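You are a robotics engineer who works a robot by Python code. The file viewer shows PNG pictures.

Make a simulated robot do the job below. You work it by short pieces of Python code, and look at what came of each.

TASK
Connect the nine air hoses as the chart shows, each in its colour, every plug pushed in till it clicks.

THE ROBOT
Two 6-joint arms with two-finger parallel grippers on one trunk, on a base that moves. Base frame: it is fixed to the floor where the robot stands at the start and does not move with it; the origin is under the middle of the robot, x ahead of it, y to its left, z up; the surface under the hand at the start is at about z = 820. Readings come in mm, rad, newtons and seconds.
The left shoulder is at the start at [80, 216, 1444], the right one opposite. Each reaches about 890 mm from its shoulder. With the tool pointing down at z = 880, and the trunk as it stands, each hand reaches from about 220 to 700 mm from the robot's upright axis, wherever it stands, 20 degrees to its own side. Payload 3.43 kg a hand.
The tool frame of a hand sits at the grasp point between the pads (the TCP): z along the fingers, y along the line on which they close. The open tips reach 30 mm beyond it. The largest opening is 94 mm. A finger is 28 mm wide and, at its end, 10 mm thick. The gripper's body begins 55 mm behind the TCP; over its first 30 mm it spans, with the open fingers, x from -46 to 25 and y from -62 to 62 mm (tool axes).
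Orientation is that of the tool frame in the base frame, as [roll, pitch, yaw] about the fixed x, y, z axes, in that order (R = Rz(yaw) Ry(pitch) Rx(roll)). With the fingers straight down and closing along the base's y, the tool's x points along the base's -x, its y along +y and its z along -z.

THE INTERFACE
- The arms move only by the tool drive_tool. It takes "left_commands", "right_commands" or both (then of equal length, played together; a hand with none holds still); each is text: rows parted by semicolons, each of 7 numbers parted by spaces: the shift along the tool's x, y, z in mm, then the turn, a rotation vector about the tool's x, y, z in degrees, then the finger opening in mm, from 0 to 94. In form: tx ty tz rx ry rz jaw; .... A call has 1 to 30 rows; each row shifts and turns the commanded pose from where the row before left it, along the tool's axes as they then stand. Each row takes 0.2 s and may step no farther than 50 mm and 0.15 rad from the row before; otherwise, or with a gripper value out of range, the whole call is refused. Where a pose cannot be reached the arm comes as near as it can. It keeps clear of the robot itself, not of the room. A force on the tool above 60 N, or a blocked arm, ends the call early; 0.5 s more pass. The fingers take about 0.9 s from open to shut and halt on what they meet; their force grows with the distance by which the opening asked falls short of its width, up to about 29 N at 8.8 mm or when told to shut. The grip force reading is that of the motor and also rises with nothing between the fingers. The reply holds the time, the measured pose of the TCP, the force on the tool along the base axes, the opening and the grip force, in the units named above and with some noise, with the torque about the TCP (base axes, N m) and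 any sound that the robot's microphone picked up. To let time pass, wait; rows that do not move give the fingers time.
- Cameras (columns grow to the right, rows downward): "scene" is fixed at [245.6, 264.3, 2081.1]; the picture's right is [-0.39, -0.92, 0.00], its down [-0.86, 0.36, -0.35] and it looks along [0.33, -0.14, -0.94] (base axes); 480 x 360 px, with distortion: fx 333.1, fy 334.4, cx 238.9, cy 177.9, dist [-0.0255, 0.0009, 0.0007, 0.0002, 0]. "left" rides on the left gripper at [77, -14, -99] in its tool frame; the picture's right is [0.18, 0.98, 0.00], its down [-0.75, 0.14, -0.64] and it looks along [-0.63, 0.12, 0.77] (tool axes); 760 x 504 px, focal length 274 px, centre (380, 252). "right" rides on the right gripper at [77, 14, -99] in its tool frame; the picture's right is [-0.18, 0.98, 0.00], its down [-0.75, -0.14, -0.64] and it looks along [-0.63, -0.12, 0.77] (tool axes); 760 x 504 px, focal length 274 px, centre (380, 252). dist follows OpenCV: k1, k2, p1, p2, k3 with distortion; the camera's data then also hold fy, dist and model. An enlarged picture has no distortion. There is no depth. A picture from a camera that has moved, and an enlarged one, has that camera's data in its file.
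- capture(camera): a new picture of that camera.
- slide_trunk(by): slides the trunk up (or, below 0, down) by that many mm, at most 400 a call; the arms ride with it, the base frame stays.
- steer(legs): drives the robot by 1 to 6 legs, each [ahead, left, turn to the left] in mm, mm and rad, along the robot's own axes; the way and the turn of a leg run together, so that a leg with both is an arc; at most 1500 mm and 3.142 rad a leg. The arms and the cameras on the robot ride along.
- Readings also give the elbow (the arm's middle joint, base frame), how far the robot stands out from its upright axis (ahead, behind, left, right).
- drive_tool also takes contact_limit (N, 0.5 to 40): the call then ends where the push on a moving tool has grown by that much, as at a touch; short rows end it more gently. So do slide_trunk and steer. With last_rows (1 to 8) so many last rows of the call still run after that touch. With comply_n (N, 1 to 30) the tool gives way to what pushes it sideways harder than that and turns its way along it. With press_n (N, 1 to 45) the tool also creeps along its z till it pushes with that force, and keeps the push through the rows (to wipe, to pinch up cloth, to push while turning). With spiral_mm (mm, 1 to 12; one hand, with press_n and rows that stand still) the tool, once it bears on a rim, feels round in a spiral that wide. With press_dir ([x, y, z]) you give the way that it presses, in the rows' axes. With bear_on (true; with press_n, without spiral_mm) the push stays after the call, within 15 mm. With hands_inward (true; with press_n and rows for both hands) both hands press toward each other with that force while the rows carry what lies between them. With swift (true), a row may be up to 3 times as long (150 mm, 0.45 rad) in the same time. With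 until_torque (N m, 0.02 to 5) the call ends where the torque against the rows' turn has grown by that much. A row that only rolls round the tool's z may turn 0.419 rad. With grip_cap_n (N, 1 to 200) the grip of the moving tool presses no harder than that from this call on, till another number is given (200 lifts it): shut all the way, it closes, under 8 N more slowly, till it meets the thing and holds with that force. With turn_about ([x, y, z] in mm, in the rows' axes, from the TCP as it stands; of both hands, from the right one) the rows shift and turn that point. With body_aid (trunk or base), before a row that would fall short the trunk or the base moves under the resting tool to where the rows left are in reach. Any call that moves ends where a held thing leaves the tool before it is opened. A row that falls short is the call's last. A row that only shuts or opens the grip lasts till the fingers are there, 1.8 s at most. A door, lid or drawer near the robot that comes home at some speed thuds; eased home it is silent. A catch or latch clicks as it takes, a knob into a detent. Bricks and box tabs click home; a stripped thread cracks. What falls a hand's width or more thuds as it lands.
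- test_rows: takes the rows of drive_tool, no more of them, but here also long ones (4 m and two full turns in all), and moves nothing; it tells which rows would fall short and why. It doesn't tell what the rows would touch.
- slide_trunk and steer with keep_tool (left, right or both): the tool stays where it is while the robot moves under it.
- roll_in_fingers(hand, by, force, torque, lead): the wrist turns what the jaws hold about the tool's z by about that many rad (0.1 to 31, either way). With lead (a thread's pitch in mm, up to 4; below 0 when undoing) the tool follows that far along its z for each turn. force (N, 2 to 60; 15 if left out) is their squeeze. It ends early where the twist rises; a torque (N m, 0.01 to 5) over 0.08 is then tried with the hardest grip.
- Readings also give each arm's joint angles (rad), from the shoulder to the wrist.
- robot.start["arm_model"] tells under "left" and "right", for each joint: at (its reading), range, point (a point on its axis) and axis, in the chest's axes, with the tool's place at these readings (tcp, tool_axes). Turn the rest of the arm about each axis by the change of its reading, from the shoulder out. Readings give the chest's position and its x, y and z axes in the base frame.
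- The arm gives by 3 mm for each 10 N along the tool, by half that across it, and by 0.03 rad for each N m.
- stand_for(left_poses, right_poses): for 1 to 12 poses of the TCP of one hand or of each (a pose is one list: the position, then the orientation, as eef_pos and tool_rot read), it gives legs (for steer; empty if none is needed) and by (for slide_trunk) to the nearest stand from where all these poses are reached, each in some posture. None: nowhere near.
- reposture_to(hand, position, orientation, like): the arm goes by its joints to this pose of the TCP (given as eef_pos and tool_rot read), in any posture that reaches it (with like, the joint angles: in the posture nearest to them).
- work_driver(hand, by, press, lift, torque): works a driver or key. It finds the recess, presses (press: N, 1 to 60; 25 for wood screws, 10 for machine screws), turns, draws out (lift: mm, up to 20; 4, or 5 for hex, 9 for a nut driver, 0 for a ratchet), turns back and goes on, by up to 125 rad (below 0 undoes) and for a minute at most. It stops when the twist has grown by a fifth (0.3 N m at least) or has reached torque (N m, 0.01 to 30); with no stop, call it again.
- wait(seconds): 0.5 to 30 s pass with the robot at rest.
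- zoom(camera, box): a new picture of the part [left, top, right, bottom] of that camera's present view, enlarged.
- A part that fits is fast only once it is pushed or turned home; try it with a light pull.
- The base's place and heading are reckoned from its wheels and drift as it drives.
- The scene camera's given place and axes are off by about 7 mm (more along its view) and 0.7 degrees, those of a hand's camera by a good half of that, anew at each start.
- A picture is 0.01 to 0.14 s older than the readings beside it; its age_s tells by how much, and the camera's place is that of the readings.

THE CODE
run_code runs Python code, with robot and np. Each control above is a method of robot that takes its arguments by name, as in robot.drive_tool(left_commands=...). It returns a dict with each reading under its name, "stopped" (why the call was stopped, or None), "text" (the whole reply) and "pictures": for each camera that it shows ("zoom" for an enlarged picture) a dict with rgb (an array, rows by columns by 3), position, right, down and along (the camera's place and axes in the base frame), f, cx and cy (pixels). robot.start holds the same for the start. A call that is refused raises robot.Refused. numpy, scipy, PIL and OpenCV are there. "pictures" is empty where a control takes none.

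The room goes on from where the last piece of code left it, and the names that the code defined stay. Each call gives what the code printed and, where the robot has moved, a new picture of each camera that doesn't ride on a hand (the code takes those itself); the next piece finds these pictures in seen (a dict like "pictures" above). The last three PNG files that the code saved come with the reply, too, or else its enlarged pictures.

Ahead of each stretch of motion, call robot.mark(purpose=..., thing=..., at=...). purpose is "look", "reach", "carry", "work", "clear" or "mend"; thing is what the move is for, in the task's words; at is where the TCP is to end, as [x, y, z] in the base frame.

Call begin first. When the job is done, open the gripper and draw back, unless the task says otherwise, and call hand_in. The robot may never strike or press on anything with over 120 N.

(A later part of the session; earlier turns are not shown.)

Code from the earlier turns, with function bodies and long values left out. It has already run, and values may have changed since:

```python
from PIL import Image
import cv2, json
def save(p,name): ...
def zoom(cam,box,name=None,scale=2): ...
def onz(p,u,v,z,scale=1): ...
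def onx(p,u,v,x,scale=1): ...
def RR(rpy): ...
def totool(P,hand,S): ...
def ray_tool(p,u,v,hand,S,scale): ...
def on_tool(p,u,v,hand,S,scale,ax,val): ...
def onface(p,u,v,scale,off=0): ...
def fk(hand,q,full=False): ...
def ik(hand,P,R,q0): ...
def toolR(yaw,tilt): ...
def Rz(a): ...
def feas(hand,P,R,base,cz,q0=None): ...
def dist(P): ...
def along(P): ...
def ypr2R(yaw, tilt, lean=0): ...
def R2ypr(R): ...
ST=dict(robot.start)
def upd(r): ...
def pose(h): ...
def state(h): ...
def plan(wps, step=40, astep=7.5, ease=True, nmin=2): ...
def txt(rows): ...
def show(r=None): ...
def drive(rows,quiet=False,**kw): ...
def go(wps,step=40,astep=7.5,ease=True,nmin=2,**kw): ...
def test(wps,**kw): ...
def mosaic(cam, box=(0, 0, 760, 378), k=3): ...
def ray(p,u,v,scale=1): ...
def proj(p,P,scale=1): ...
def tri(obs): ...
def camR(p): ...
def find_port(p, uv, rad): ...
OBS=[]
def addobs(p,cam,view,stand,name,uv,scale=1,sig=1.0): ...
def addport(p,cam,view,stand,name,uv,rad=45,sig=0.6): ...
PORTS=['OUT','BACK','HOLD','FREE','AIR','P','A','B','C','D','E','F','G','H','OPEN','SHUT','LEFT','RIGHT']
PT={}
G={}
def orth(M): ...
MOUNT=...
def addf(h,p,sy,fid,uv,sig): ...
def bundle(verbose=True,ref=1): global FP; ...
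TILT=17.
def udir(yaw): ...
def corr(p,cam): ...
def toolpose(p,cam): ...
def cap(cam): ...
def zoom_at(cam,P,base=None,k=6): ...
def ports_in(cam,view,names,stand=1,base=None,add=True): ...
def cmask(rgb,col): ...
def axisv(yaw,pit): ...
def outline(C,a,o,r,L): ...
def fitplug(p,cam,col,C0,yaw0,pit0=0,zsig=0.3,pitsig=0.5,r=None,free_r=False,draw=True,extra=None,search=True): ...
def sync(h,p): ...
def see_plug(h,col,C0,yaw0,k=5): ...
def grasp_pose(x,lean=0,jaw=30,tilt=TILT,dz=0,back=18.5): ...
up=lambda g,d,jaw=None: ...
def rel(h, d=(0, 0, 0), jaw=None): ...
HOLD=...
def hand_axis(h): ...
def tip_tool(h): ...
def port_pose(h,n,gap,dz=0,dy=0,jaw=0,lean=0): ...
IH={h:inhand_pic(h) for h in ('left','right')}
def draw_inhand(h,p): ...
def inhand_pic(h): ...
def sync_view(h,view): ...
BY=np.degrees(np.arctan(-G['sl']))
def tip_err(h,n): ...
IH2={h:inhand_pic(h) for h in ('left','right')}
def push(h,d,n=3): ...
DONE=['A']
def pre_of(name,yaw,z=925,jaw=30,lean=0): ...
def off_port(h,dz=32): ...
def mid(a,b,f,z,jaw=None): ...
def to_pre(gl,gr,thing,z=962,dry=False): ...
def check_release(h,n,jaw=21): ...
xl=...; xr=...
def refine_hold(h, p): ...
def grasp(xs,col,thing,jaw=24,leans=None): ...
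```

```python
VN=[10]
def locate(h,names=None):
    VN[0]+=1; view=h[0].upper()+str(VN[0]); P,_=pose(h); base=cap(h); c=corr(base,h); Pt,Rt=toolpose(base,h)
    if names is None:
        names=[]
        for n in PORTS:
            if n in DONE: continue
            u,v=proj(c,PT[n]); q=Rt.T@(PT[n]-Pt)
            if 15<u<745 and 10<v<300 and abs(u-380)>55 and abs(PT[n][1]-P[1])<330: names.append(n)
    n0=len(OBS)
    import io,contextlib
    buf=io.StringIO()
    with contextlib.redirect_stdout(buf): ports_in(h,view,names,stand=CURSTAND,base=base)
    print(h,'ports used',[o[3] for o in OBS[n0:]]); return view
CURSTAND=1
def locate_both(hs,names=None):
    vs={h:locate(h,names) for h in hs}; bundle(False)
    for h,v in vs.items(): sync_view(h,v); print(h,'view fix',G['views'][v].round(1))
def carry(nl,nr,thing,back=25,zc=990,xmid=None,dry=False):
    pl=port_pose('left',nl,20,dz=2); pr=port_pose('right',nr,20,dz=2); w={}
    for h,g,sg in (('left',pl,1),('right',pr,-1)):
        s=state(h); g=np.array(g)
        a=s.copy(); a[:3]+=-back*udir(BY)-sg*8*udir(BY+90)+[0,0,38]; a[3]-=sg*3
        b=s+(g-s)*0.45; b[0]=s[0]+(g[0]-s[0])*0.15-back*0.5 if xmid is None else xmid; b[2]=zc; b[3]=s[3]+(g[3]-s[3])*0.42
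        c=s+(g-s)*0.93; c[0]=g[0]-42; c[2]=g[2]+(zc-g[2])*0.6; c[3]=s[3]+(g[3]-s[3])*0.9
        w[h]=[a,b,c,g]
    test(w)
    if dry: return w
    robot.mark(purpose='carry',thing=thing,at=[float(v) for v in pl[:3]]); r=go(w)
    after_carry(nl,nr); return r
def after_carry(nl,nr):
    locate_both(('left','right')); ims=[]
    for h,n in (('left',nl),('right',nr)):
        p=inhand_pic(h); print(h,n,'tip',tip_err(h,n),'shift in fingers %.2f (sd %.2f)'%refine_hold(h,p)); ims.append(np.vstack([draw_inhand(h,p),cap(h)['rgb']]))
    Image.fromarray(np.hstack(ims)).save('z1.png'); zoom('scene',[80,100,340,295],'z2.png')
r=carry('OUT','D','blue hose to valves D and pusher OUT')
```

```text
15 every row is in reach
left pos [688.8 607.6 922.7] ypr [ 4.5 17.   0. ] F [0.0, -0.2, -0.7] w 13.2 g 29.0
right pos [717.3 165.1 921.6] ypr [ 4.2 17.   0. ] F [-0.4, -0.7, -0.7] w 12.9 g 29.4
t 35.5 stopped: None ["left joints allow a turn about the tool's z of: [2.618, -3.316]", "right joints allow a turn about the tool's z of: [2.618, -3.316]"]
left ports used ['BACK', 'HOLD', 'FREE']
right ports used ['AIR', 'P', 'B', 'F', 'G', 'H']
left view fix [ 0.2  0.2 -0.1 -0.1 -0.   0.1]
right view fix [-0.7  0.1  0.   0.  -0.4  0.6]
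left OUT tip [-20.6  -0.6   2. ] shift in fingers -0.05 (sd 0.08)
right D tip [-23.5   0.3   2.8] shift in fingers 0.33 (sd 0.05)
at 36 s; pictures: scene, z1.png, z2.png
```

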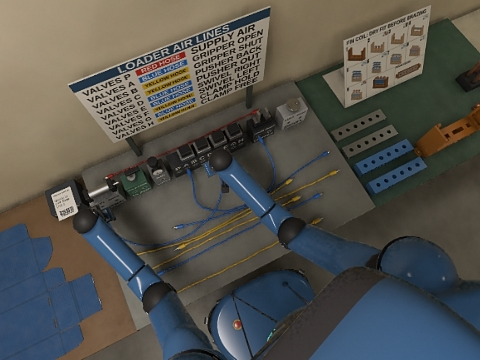

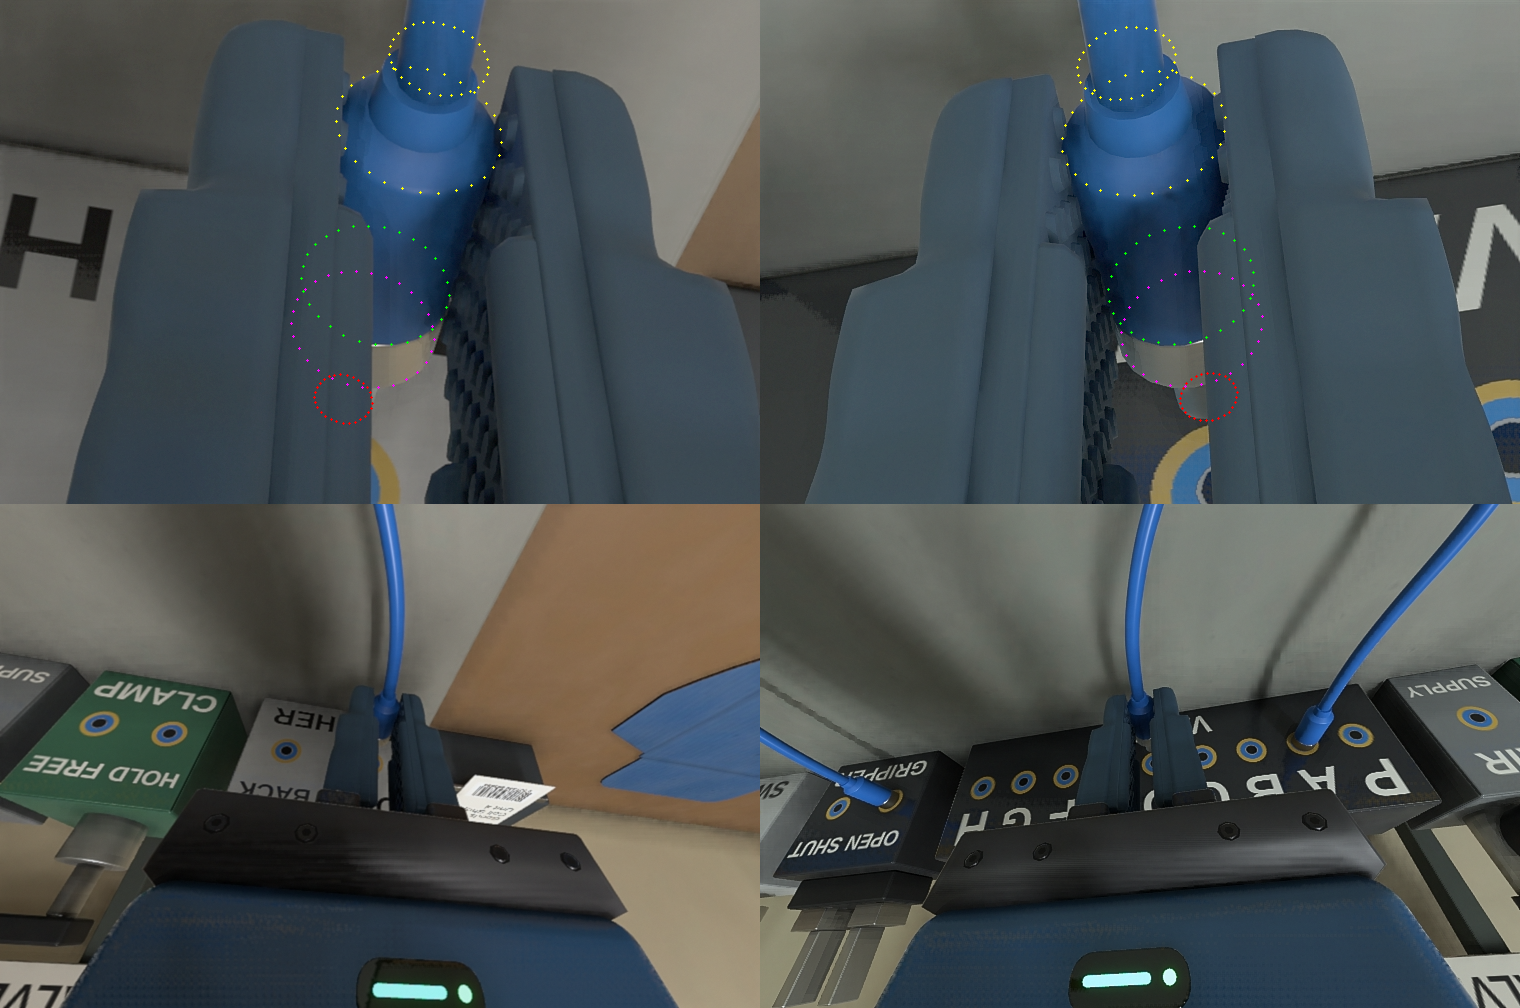

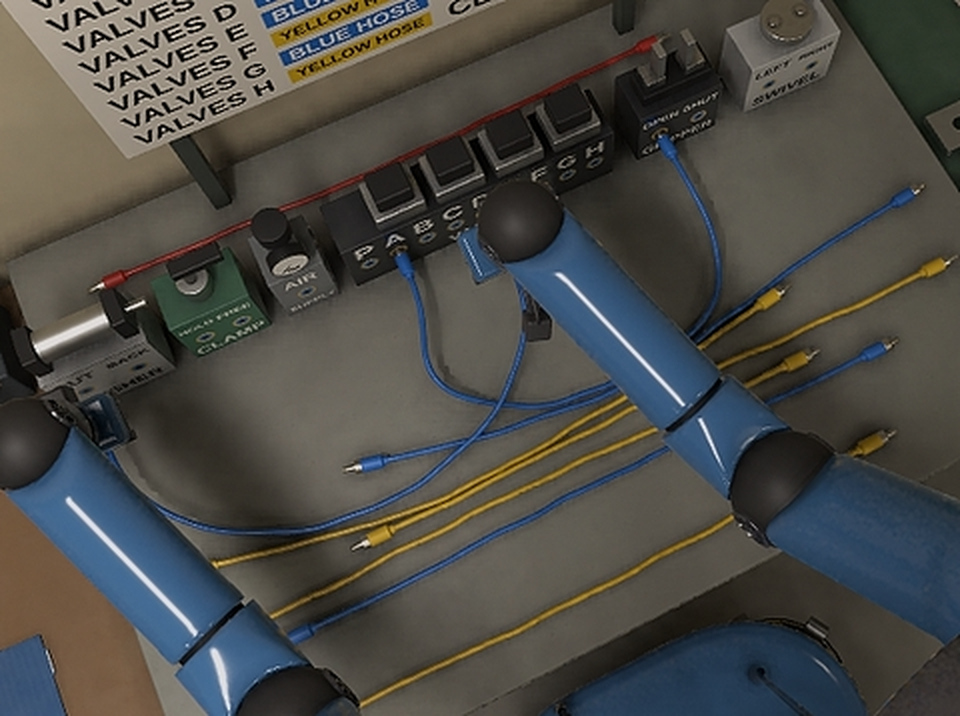

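```python
def insert(h,n,thing,relocate=False):
    if relocate: locate_both((h,))
    e=tip_err(h,n); print(h,n,'start',e)
    robot.mark(purpose='work',thing=thing,at=[float(v) for v in port_pose(h,n,-11.6)[:3]])
    wp=[port_pose(h,n,g) for g in (8,2,-16.8)]
    r=go({h:wp},step=4.0,ease=False,contact_limit=18,quiet=True)
    heard=[l for l in r['text'].split('\n') if 'heard' in l]
    print(h,n,'tip',tip_err(h,n),'F',ST[h+'_ft_force'],r['stopped'],heard)
    if not any('snap' in l for l in heard) or tip_err(h,n)[0]<8.5:
        Image.fromarray(np.vstack([draw_inhand(h,inhand_pic(h)),cap(h)['rgb']])).save('z1.png'); return False
    return check_release(h,n)
ok=insert('left','OUT','blue hose plug into pusher OUT') and insert('right','D','blue hose plug into valves D',True)
print(ok,DONE)
if ok: Image.fromarray(np.hstack([cap('left')['rgb'],cap('right')['rgb']])).save('z1.png')
```

```text
left OUT start [-20.6  -0.6   2. ]
left OUT tip [10.5  0.7 -0.7] F [-4.7, 0.6, 1.2] stopped in row 10 (left hand): the force on the tool changed by as much as was asked; the commanded pose now lies on the row's line, as far along as the tool got ['heard: snap']
left OUT pull 8.7 N, depth 10.5 -> 10.7 None []
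right ports used ['AIR', 'P', 'B', 'F', 'G', 'H']
right view fix [-0.7  0.5  0.  -0.3 -0.6 -0.1]
right D start [-22.5   0.4   2.5]
right D tip [11.   0.1  0.2] F [-12.9, -0.9, 2.1] None ['heard: snap']
right D pull 11.3 N, depth 11.0 -> 11.5 None []
True ['A', 'OPEN', 'OUT', 'D']
at 46 s; pictures: scene, z1.png
```

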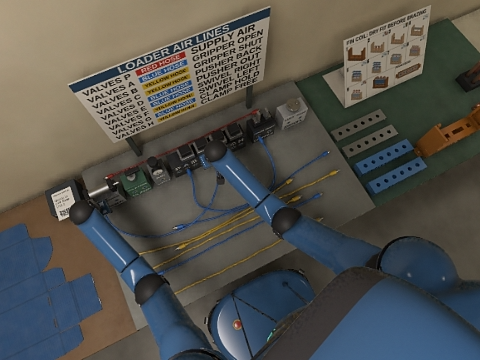

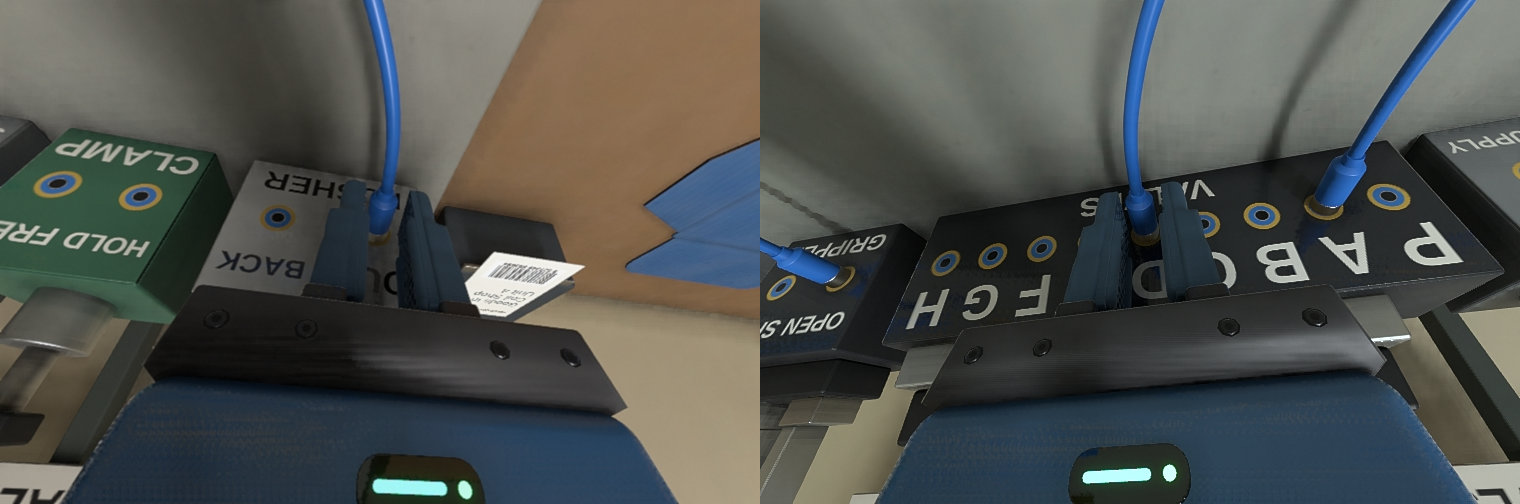

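```python
def topview(name='z2.png',z=None,s=1.3,boxes=None):
    z=z or G['zt']+5; ys=np.arange(700,-380,-1/s); xs=np.arange(960,290,-1/s); X,Y=np.meshgrid(xs,ys,indexing='ij'); Pw=np.stack([X,Y,np.full_like(X,z)],-1)
    out=np.zeros(X.shape+(3,),np.uint8)
    for b in boxes or [(70,130,230,250),(90,225,250,345),(190,75,350,195),(220,165,380,285)]:
        p=corr(zoom('scene',list(b)),'scene'); uv=proj(p,Pw.reshape(-1,3)).reshape(X.shape+(2,)).astype(np.float32)
        im=cv2.remap(np.asarray(p['rgb']),uv[...,0],uv[...,1],cv2.INTER_CUBIC); h,w=p['rgb'].shape[:2]
        m=(uv[...,0]>0)&(uv[...,0]<w-1)&(uv[...,1]>0)&(uv[...,1]<h-1); out[m]=im[m]
    for y in range(-300,700,100):
        u=int((700-y)*s); cv2.line(out,(u,0),(u,12),(255,255,255),1); cv2.putText(out,str(y),(u-14,26),0,0.45,(255,255,255),1)
        for x in range(300,1000,100): cv2.drawMarker(out,(u,int((960-x)*s)),(255,255,255),0,5,1)
    for x in range(300,1000,100): cv2.putText(out,str(x),(2,int((960-x)*s)+4),0,0.45,(255,255,255),1)
    Image.fromarray(out).save(name); return out
def scene_plug(name,col,yaw,C0=None):
    C0=PT['t_'+name]-19*udir(yaw) if C0 is None else np.array([C0[0],C0[1],0.]); C0=np.array([C0[0],C0[1],G['zt']+7])
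    p=zoom_at('scene',C0,k=8); x,e,mx,im=fitplug(p,'scene',col,C0,yaw,zsig=0.05,pitsig=0.1); print(name,x[:4].round(1),'err',round(e,2),round(mx,2)); return x,im
tv=topview()
a,i1=scene_plug('b3L','blue',94); b,i2=scene_plug('b3R','blue',-86)
```

```text
b3L [576.1 381.1 858.1  82.4] err 0.3 8.9
b3R [ 636.6 -277.3  858.1  -81. ] err 0.22 0.55
at 46 s; pictures: z2.png
```

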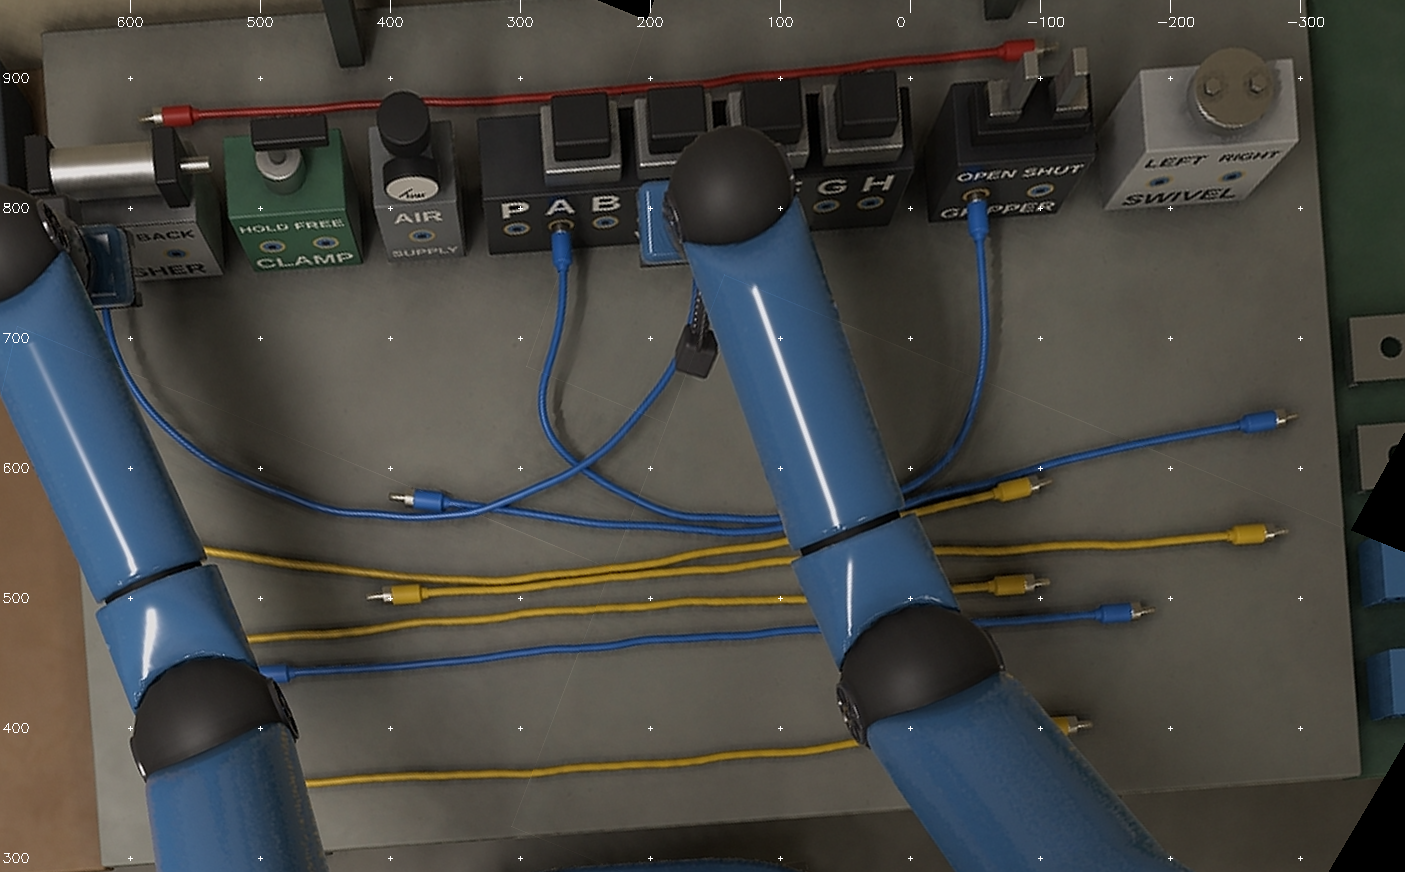

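```python
def pre_x(x,z=922,jaw=30,lean=0):
    P=x[:3]-18.5*udir(x[3]); return [P[0],P[1],z,x[3],TILT,lean,jaw]
def fe(h,w,cz=None):
    c=ST['chest position']; q,e,m=feas(h,w[:3],ypr2R(*w[3:6]),(76,166,0.0614),cz or c[2],ST[h+'_joint angles']); return '%.0f/%.2f'%(e,m)
print(ST['chest position'])
for cz in (1373,1400,1420):
    print(cz,[fe('left',pre_of(n+'L',94,z=922),cz) for n in ('b3','y4','y5','y6','b7','y8')],[fe('right',pre_of(n+'R',-86,z=922),cz) for n in ('b3','y4','y5','y6','b7','y8')])
    print('   ',[fe('left',port_pose('left',n,-17),cz) for n in ('BACK','HOLD','FREE','B','E','F')],[fe('right',port_pose('right',n,-17),cz) for n in ('C','G','H','SHUT','LEFT','RIGHT')])
to_pre(pre_x(a),pre_x(b),'',dry=True)
```

```text
[77.3, 166.2, 1374.4]
1373 ['0/0.01', '0/0.10', '11/0.00', '0/0.08', '0/0.01', '0/0.10'] ['0/0.24', '0/0.04', '0/0.16', '3/0.00', '0/0.05', '0/0.03']
    ['0/0.53', '0/0.51', '0/0.51', '0/0.58', '0/0.68', '0/0.44'] ['0/0.60', '0/0.53', '0/0.52', '0/0.53', '0/0.58', '0/0.63']
1400 ['0/0.08', '0/0.18', '0/0.02', '0/0.16', '0/0.09', '0/0.19'] ['0/0.32', '0/0.12', '0/0.23', '0/0.06', '0/0.14', '0/0.12']
    ['0/0.62', '0/0.59', '0/0.59', '0/0.66', '0/0.53', '4/0.18'] ['0/0.69', '0/0.61', '0/0.60', '0/0.61', '0/0.66', '0/0.72']
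1420 ['0/0.14', '0/0.24', '0/0.08', '0/0.22', '0/0.15', '0/0.25'] ['0/0.38', '0/0.18', '0/0.29', '0/0.12', '0/0.20', '0/0.18']
    ['0/0.68', '0/0.66', '0/0.65', '0/0.73', '0/0.31', '11/0.18'] ['0/0.76', '0/0.67', '0/0.67', '0/0.68', '0/0.73', '0/0.69']
16 every row is in reach
at 46 s; pictures: scene
```

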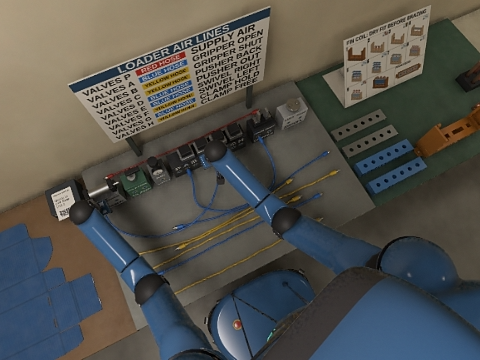

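```python
robot.mark(purpose='clear',thing='blue hose plugs in valves D and pusher OUT',at=(pose('left')[0]+[0,0,24]).tolist())
r=upd(robot.slide_trunk(by=24))
gl,gr=pre_x(a,jaw=24),pre_x(b,jaw=26); w={}
for h,g in (('left',gl),('right',gr)):
    s=state(h); w[h]=[mid(s,g,0.5,955),g]
test(w); robot.mark(purpose='reach',thing='blue hose for valves G to clamp HOLD',at=[float(v) for v in gl[:3]]); r=go(w)
xl,i1=see_plug('left','blue',a,a[3],k=4); xr,i2=see_plug('right','blue',b,b[3])
Image.fromarray(np.hstack([i1,i2])).save('z1.png'); save(cap('left'),'l.png'); tv=topview()
```

```text
13 every row is in reach
left pos [572.6 363.2 923.3] ypr [82.5 17.4 -0.1] F [0.2, 0.3, 0.0] w 23.9 g 0.1
right pos [ 634.7 -259.9  919.8] ypr [-80.9  16.7  -0. ] F [0.2, -0.6, 0.4] w 25.2 g 0.1
t 50.5 stopped: None ["left joints allow a turn about the tool's z of: [4.538, -1.396]", "right joints allow a turn about the tool's z of: [1.92, -4.014]"]
left plug [577.15, 381.46, 858.02, 83.14, 0.04] err 0.42 1.38
right plug [635.84, -276.32, 857.82, -80.88, 0.04] err 0.54 1.19
at 50 s; pictures: scene, z1.png, l.png, z2.png
```

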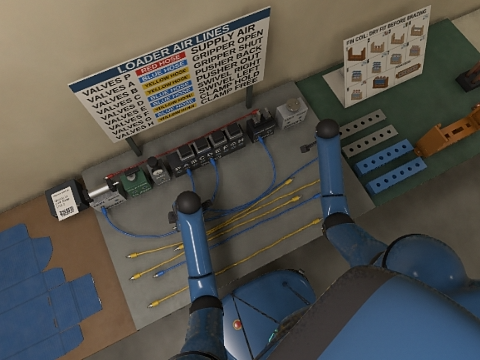

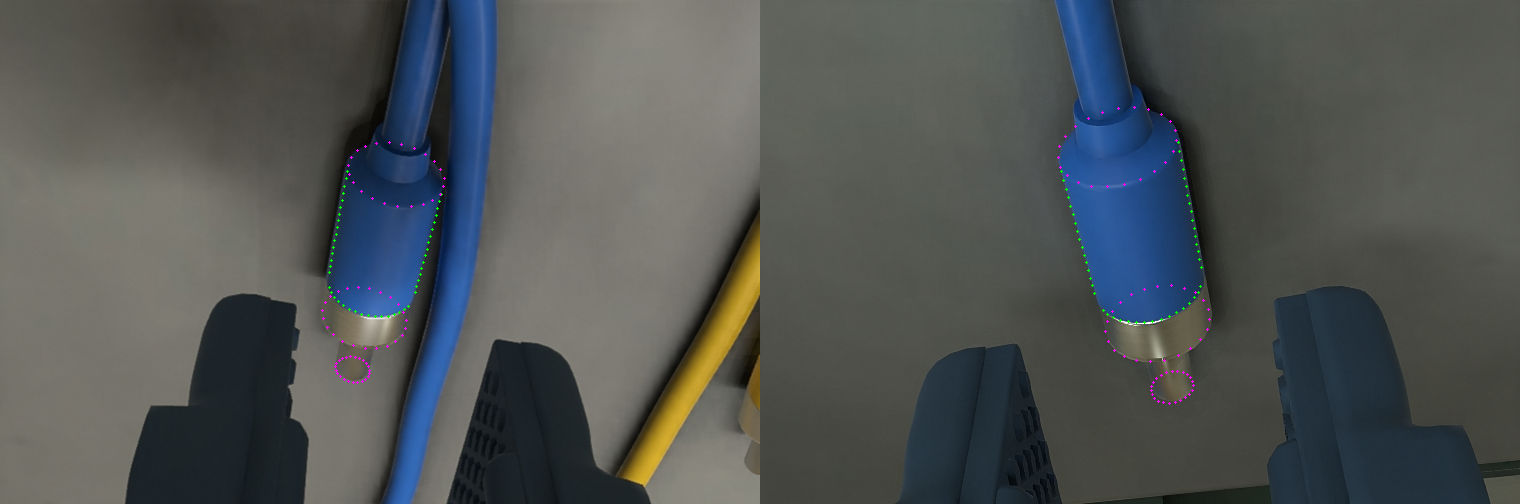

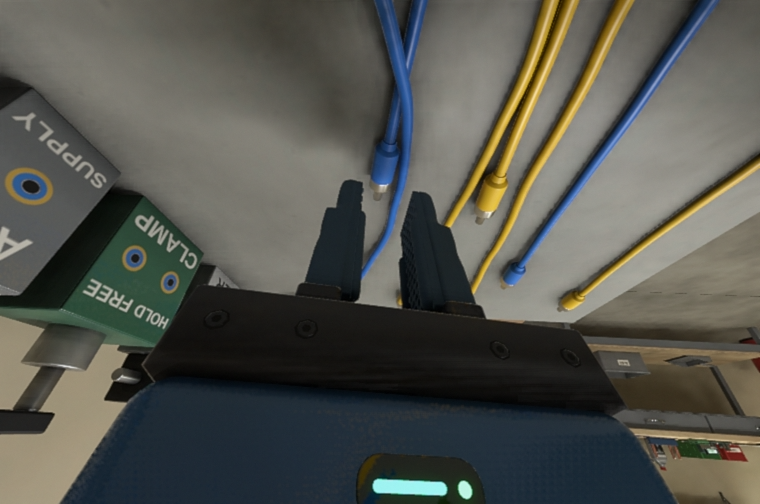

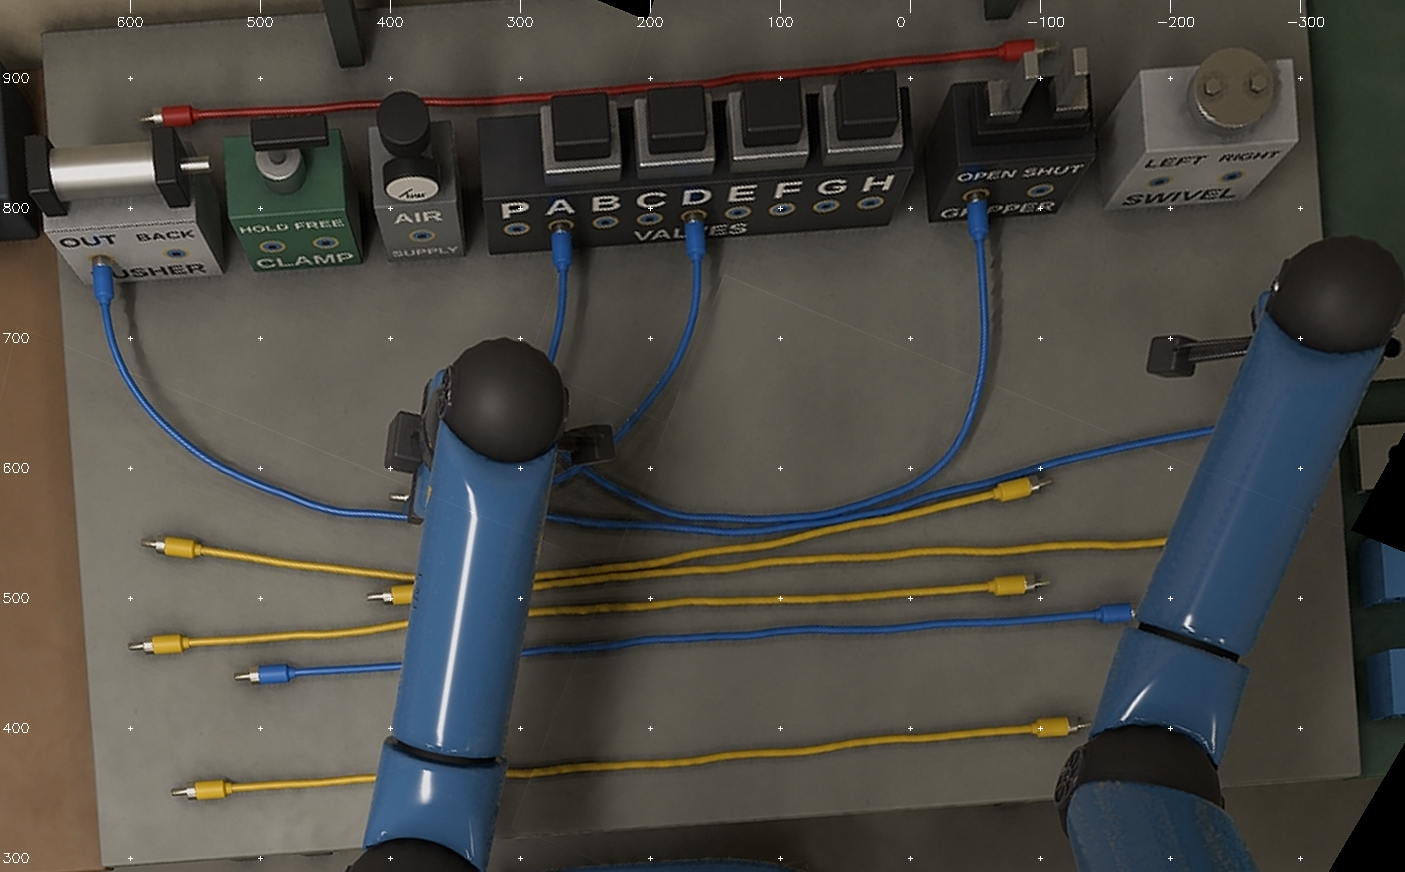

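```python
zt=G['zt']; d=udir(xl[3]); side=udir(xl[3]-90)
P1=xl[:3]+6.6*d; P1[2]=xl[2]-7+9.5+32.8
P2=P1+22*side
w={'left':[[*(P1+[0,0,10]),xl[3],TILT,0,22],[*P1,xl[3],TILT,0,22],[*(P1+6*side),xl[3],TILT,0,22],[*P2,xl[3]-4,TILT,0,22]]}
robot.mark(purpose='reach',thing='blue hose for valves G to clamp HOLD',at=[float(v) for v in P2])
r=go(w,step=8,ease=False)
xl2,i1=see_plug('left','blue',xl[:3]+17*side,xl[3]-6,k=3)
Image.fromarray(np.hstack([i1,cap('left')['rgb']])).save('z1.png')
```

```text
left pos [599.4 385.9 890.7] ypr [79.1 17.2  0.3] F [0.4, 0.2, -0.3] w 21.8 g 0.3
right pos [ 634.7 -259.5  919.9] ypr [-81.   16.7  -0.1] F [-0.4, 0.0, 0.2] w 25.2 g 0.1
t 52.6 stopped: None ["left joints allow a turn about the tool's z of: [4.363, -1.396]"]
left plug [593.97, 376.76, 857.95, 73.89, 0.06] err 0.24 0.98
at 53 s; pictures: scene, z1.png
```

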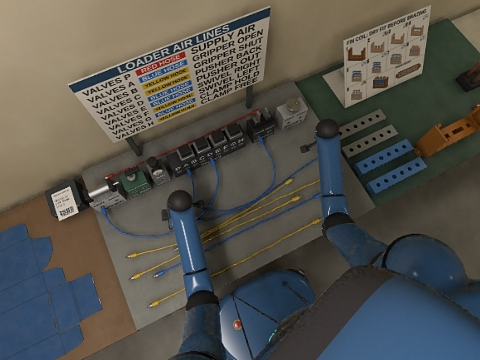

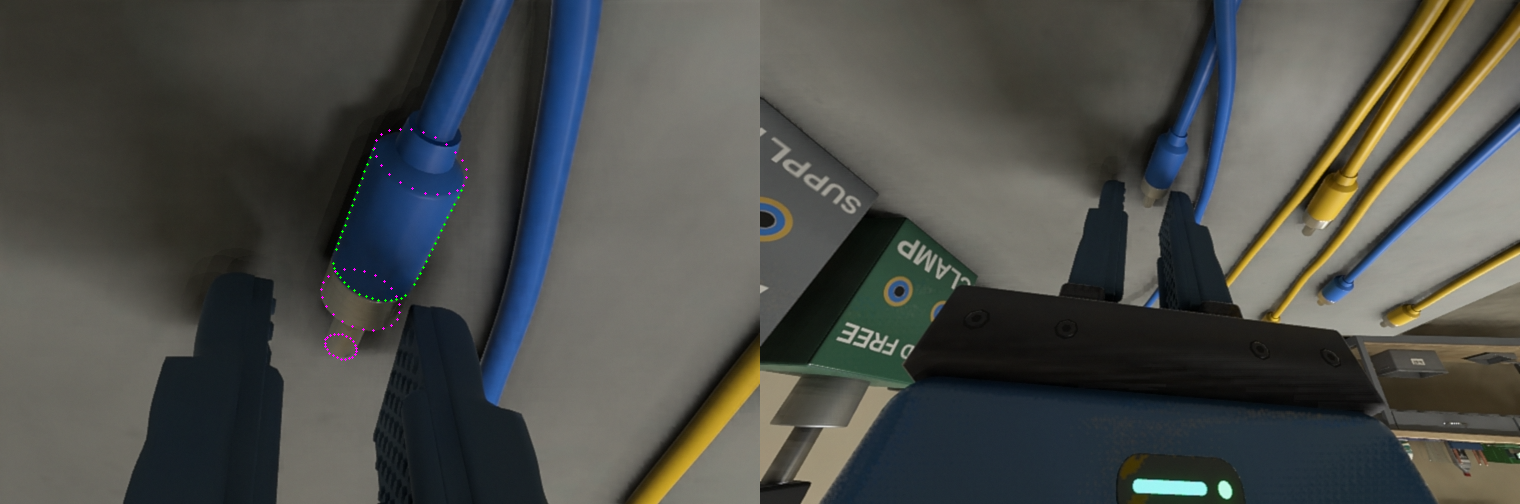

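```python
xg=xl2.copy(); xg[3]=72; xg[:3]+=6.0*udir(xl2[3]-90)-0.8*udir(72)
def grasp(xs,col,thing,jaw=24,leans=None,pre=None):
    w={}; g={}
    for h,x in xs.items():
        g[h]=grasp_pose(x,lean=(leans or {}).get(h,0),jaw=jaw,dz=-0.7); w[h]=[up(g[h],14) if not(pre and h in pre) else pre[h](g[h]),g[h]]
        R=ypr2R(*g[h][3:6]); HOLD[h]=dict(C=R.T@(x[:3]-np.array(g[h][:3]))*[1,0,1],tilt=g[h][4],col=col)
    rows,S=plan(w,step=13)
    for h in rows: rows[h].append(np.r_[np.zeros(6),0.])
    robot.mark(purpose='reach',thing=thing,at=[float(v) for v in next(iter(g.values()))[:3]])
    r=drive(rows); ims=[]
    for h in xs:
        p=inhand_pic(h); IH[h]=p; s,sd=refine_hold(h,p); print(h,'axial fix %.2f (sd %.2f)'%(s,sd),HOLD[h]['C'])
        if abs(s)<2.5 and sd<0.5: HOLD[h]['C']=HOLD[h]['C']+s*hand_axis(h)
        ims.append(draw_inhand(h,p))
    Image.fromarray(np.hstack(ims)).save('z1.png'); return r
xr,i2=see_plug('right','blue',xr,xr[3])
r=grasp({'left':xg,'right':xr},'blue','blue hose for valves G to clamp HOLD',jaw=22,pre={'left':lambda g:[*(np.array(g[:3])+11*udir(74)+[0,0,2.5]),75,*g[4:]]})
save(cap('left'),'l.png')
```

```text
right plug [635.85, -276.36, 857.82, -80.69, 0.03] err 0.52 1.35
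left pos [593.9 356.8 885.4] ypr [72.  16.7 -0. ] F [-0.5, -0.3, 1.1] w 12.7 g 29.1
right pos [ 633.8 -258.9  885.1] ypr [-80.8  17.2   0.1] F [-0.1, 1.3, 1.3] w 12.8 g 28.8
t 54.4 stopped: None ["left joints allow a turn about the tool's z of: [4.363, -1.571]", "right joints allow a turn about the tool's z of: [1.92, -4.014]"]
left axial fix -0.84 (sd 0.07) [-10.2  -0.   30.1]
right axial fix -0.01 (sd 0.06) [-10.2   0.   30.1]
at 54 s; pictures: scene, z1.png, l.png
```

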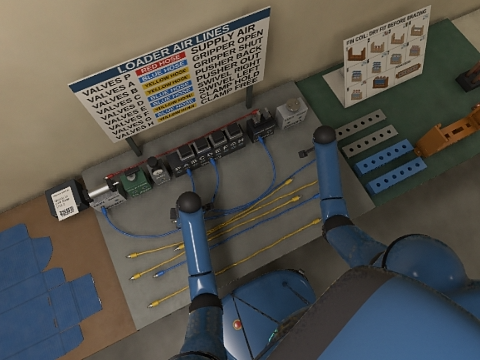

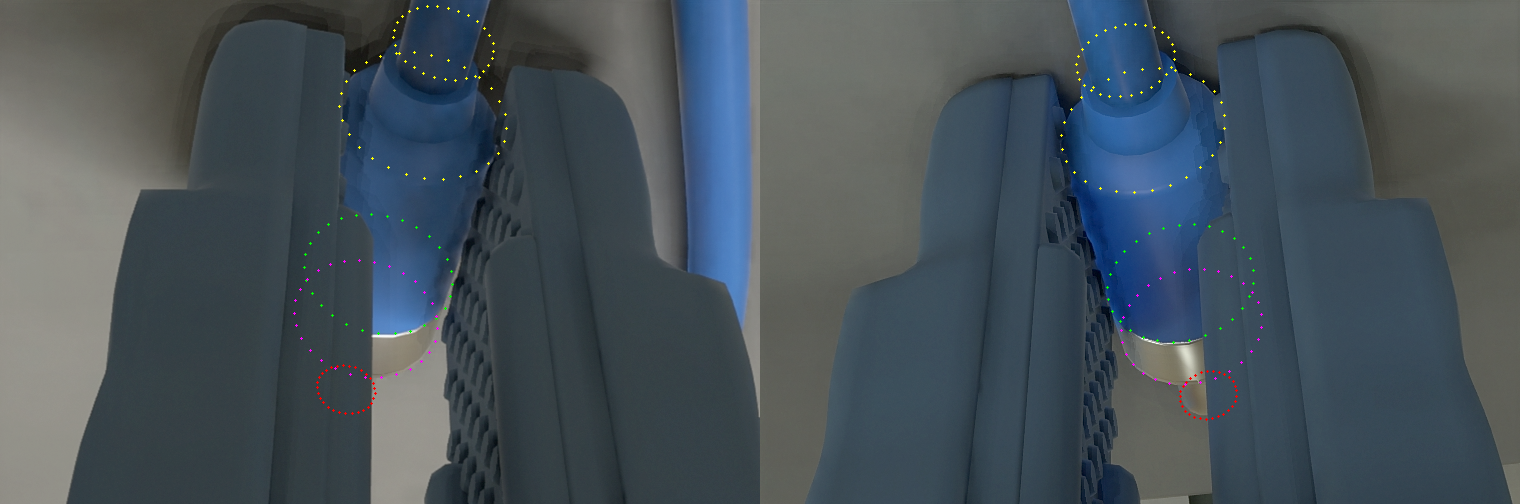

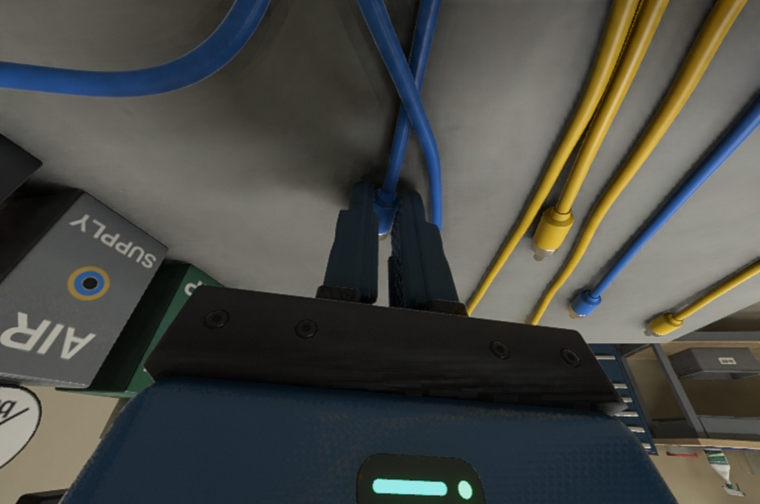

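```python
pl=port_pose('left','HOLD',20,dz=2); pr=port_pose('right','G',20,dz=2); s=state('left'); t=state('right')
w={'left':[[s[0]+6,s[1]+2,s[2]+16,70,17,0,0],[622,410,918,48,17,0,0],[665,468,927,16,17,0,0],pl],
   'right':[[t[0]-4,t[1]+14,t[2]+38,-78,17,0,0],[645,-105,975,-48,17,0,0],[682,45,958,-6,17,0,0],pr]}
test(w); robot.mark(purpose='carry',thing='blue hose to valves G and clamp HOLD',at=[float(v) for v in pl[:3]]); r=go(w); after_carry('HOLD','G')
```

```text
14 every row is in reach
left pos [697.6 480.9 923. ] ypr [ 4.1 17.  -0. ] F [-0.5, 0.2, -0.1] w 12.7 g 29.2
right pos [726.2  66.5 921.4] ypr [ 3.8 16.9 -0. ] F [0.1, 0.5, 0.0] w 12.8 g 28.7
t 57.7 stopped: None ["left joints allow a turn about the tool's z of: [2.793, -2.967]", "right joints allow a turn about the tool's z of: [2.793, -3.142]"]
left ports used ['BACK', 'FREE', 'AIR', 'P']
right ports used ['B', 'C', 'E', 'SHUT']
left view fix [-0.2  0.8 -0.2 -0.3 -0.1 -0.2]
right view fix [ 0.2  0.1 -0.2 -0.1  0.1 -0.4]
left HOLD tip [-22.2   0.2   2.4] shift in fingers -0.03 (sd 0.07)
right G tip [-20.9  -0.8   1.6] shift in fingers 0.15 (sd 0.04)
at 58 s; pictures: scene, z1.png, z2.png
```

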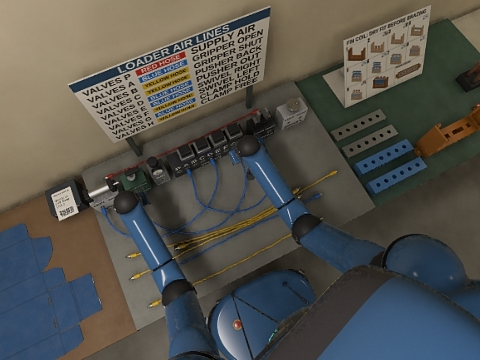

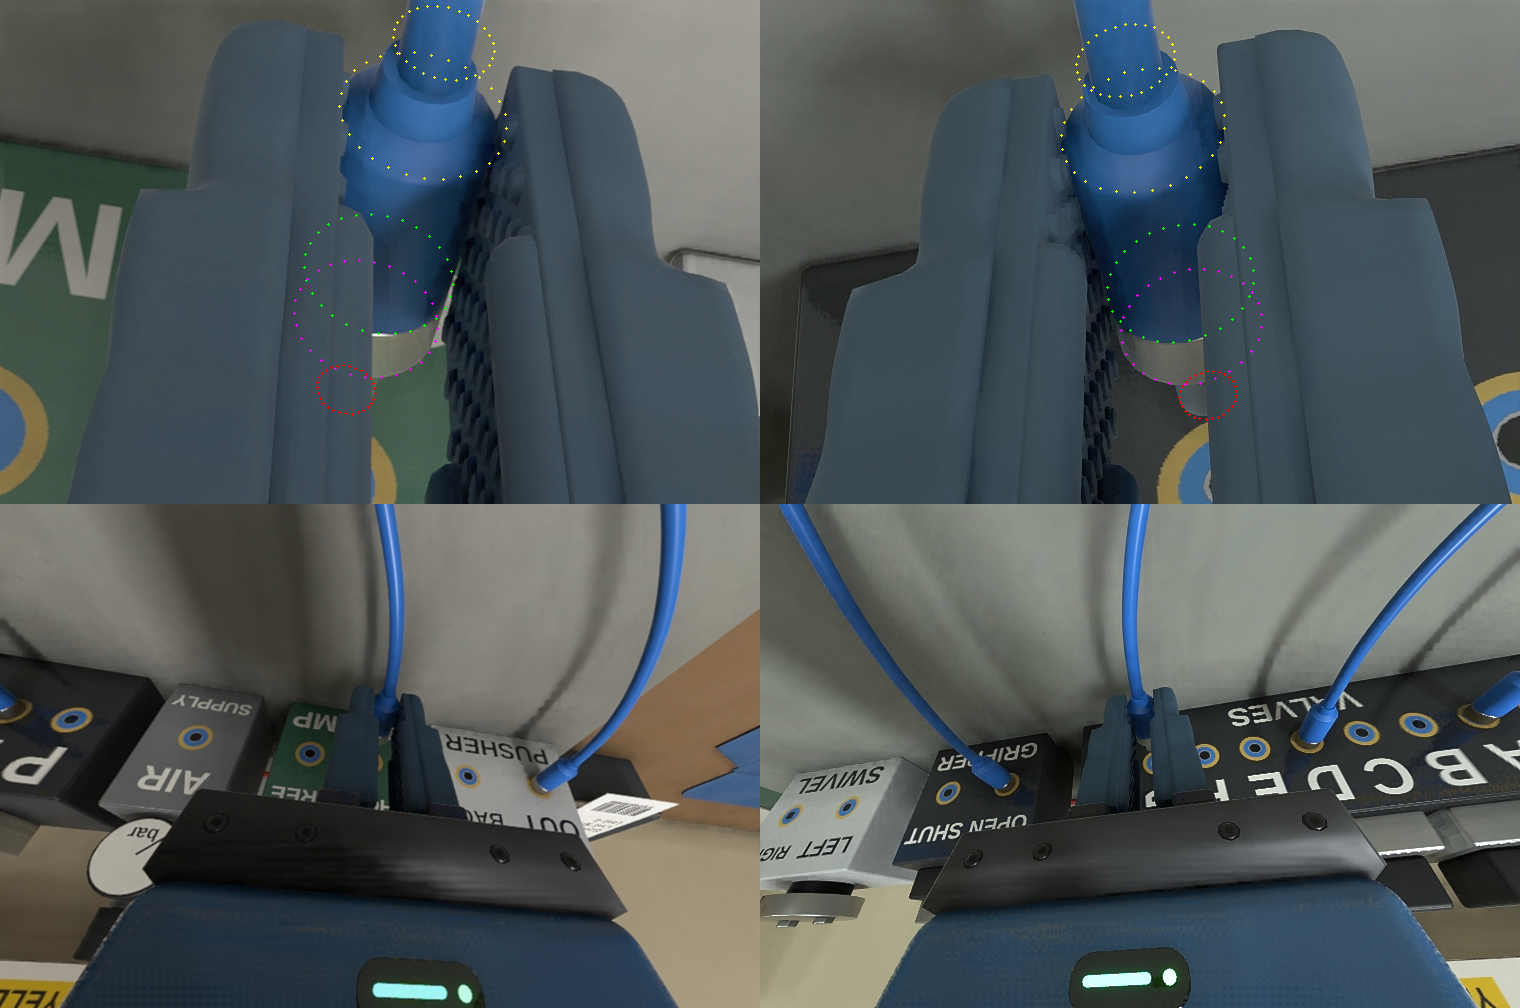

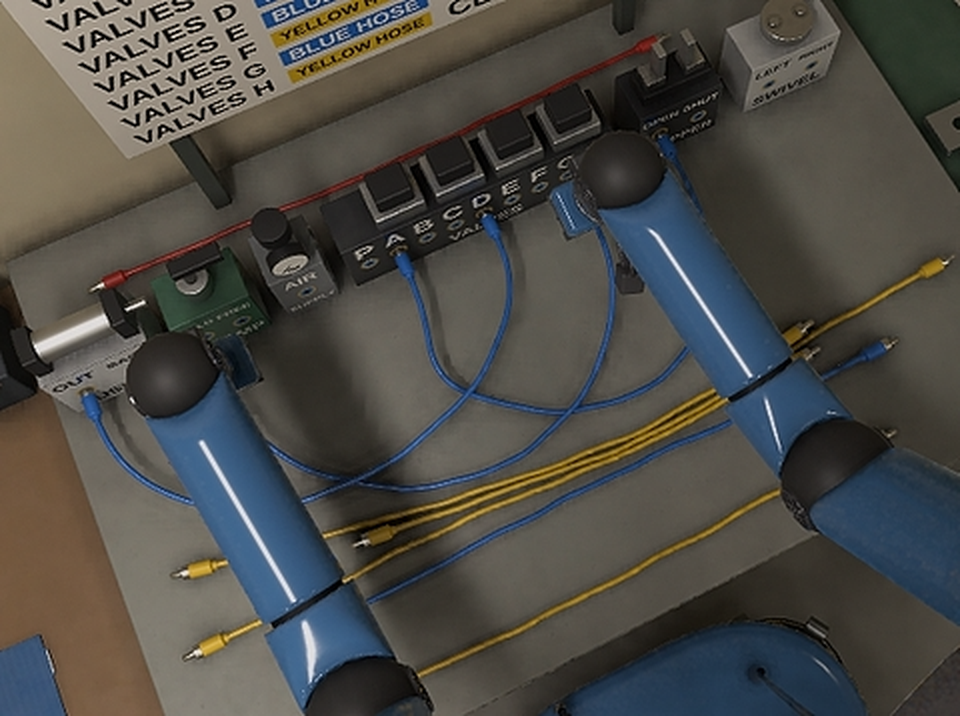

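```python
ok=insert('left','HOLD','blue hose plug into clamp HOLD') and insert('right','G','blue hose plug into valves G',True)
print(ok,DONE)
if ok:
    tv=topview(); zoom('scene',[265,175,345,235],'z1.png')
```

```text
left HOLD start [-22.2   0.2   2.4]
left HOLD tip [-4.2  0.1 -0.6] F [-5.8, 0.6, 2.5] stopped in row 9 (left hand): the force on the tool changed by as much as was asked; the commanded pose now lies on the row's line, as far along as the tool got []
False ['A', 'OPEN', 'OUT', 'D']
at 60 s; pictures: scene, z1.png
```

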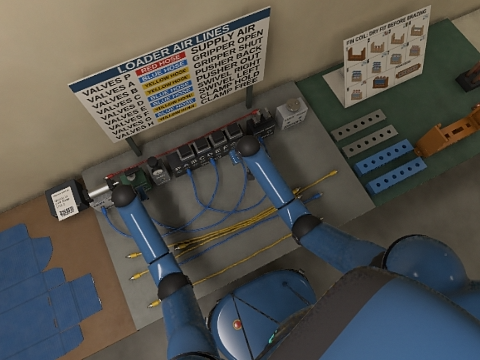

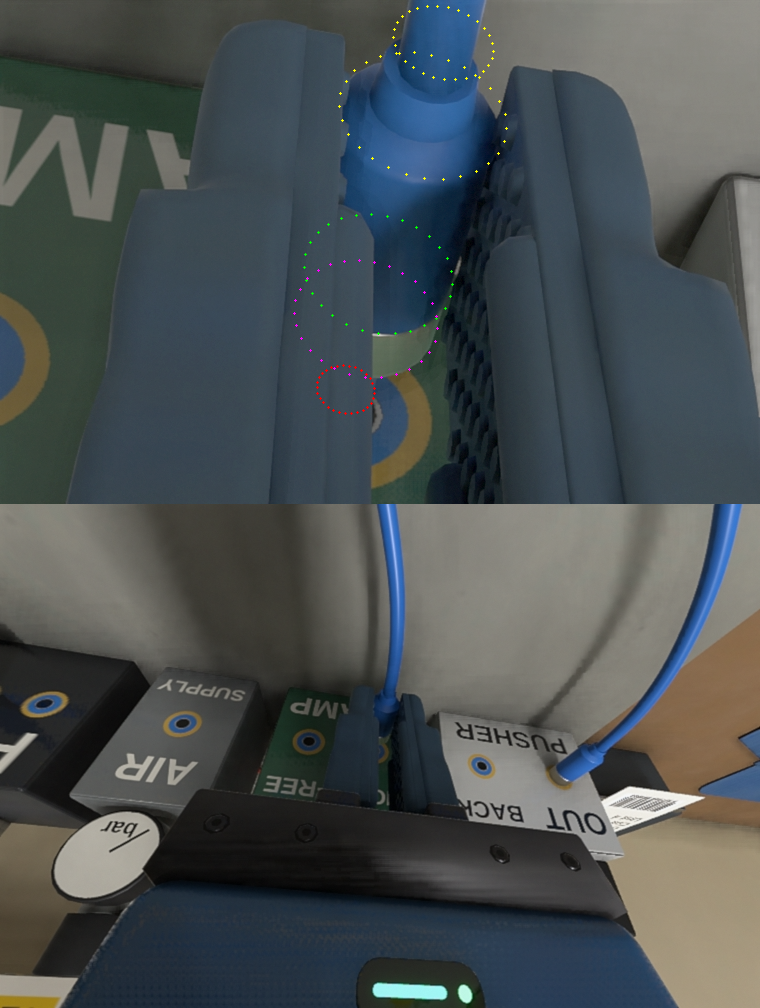

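```python
print(ST['left_wrist_torque'],ST['left_ft_force'])
locate_both(('left',)); print(tip_err('left','HOLD'),state('left'))
p=inhand_pic('left'); im=draw_inhand('left',p); P,R=pose('left'); c=dict(p); mp,mR=MOUNT['left']; c['position']=P+R@mp; c['right'],c['down'],c['along']=(R@mR).T; c=corr(c,'left')
t=np.linspace(0,6.283,40)
for r_ in (3.5,7,9):
    for u,v in proj(c,PT['HOLD']+r_*(np.cos(t)[:,None]*udir(BY+90)+np.sin(t)[:,None]*[0,0,1])): cv2.circle(im,(int(u),int(v)),1,(255,255,255),-1)
Image.fromarray(im).resize((1140,756)).save('z1.png')
zoom('scene',[100,155,170,210],'z2.png')
```

```text
[0.0, 0.1, 0.02] [-5.8, 0.6, 2.5]
left ports used ['BACK', 'FREE', 'AIR', 'P']
left view fix [-0.1  0.   0.1 -0.1  0.3  0.2]
[-3.8 -0.1 -0.2] [714.6 481.  920.8   3.9  16.1   0.2   0. ]
at 60 s; pictures: z1.png, z2.png
```

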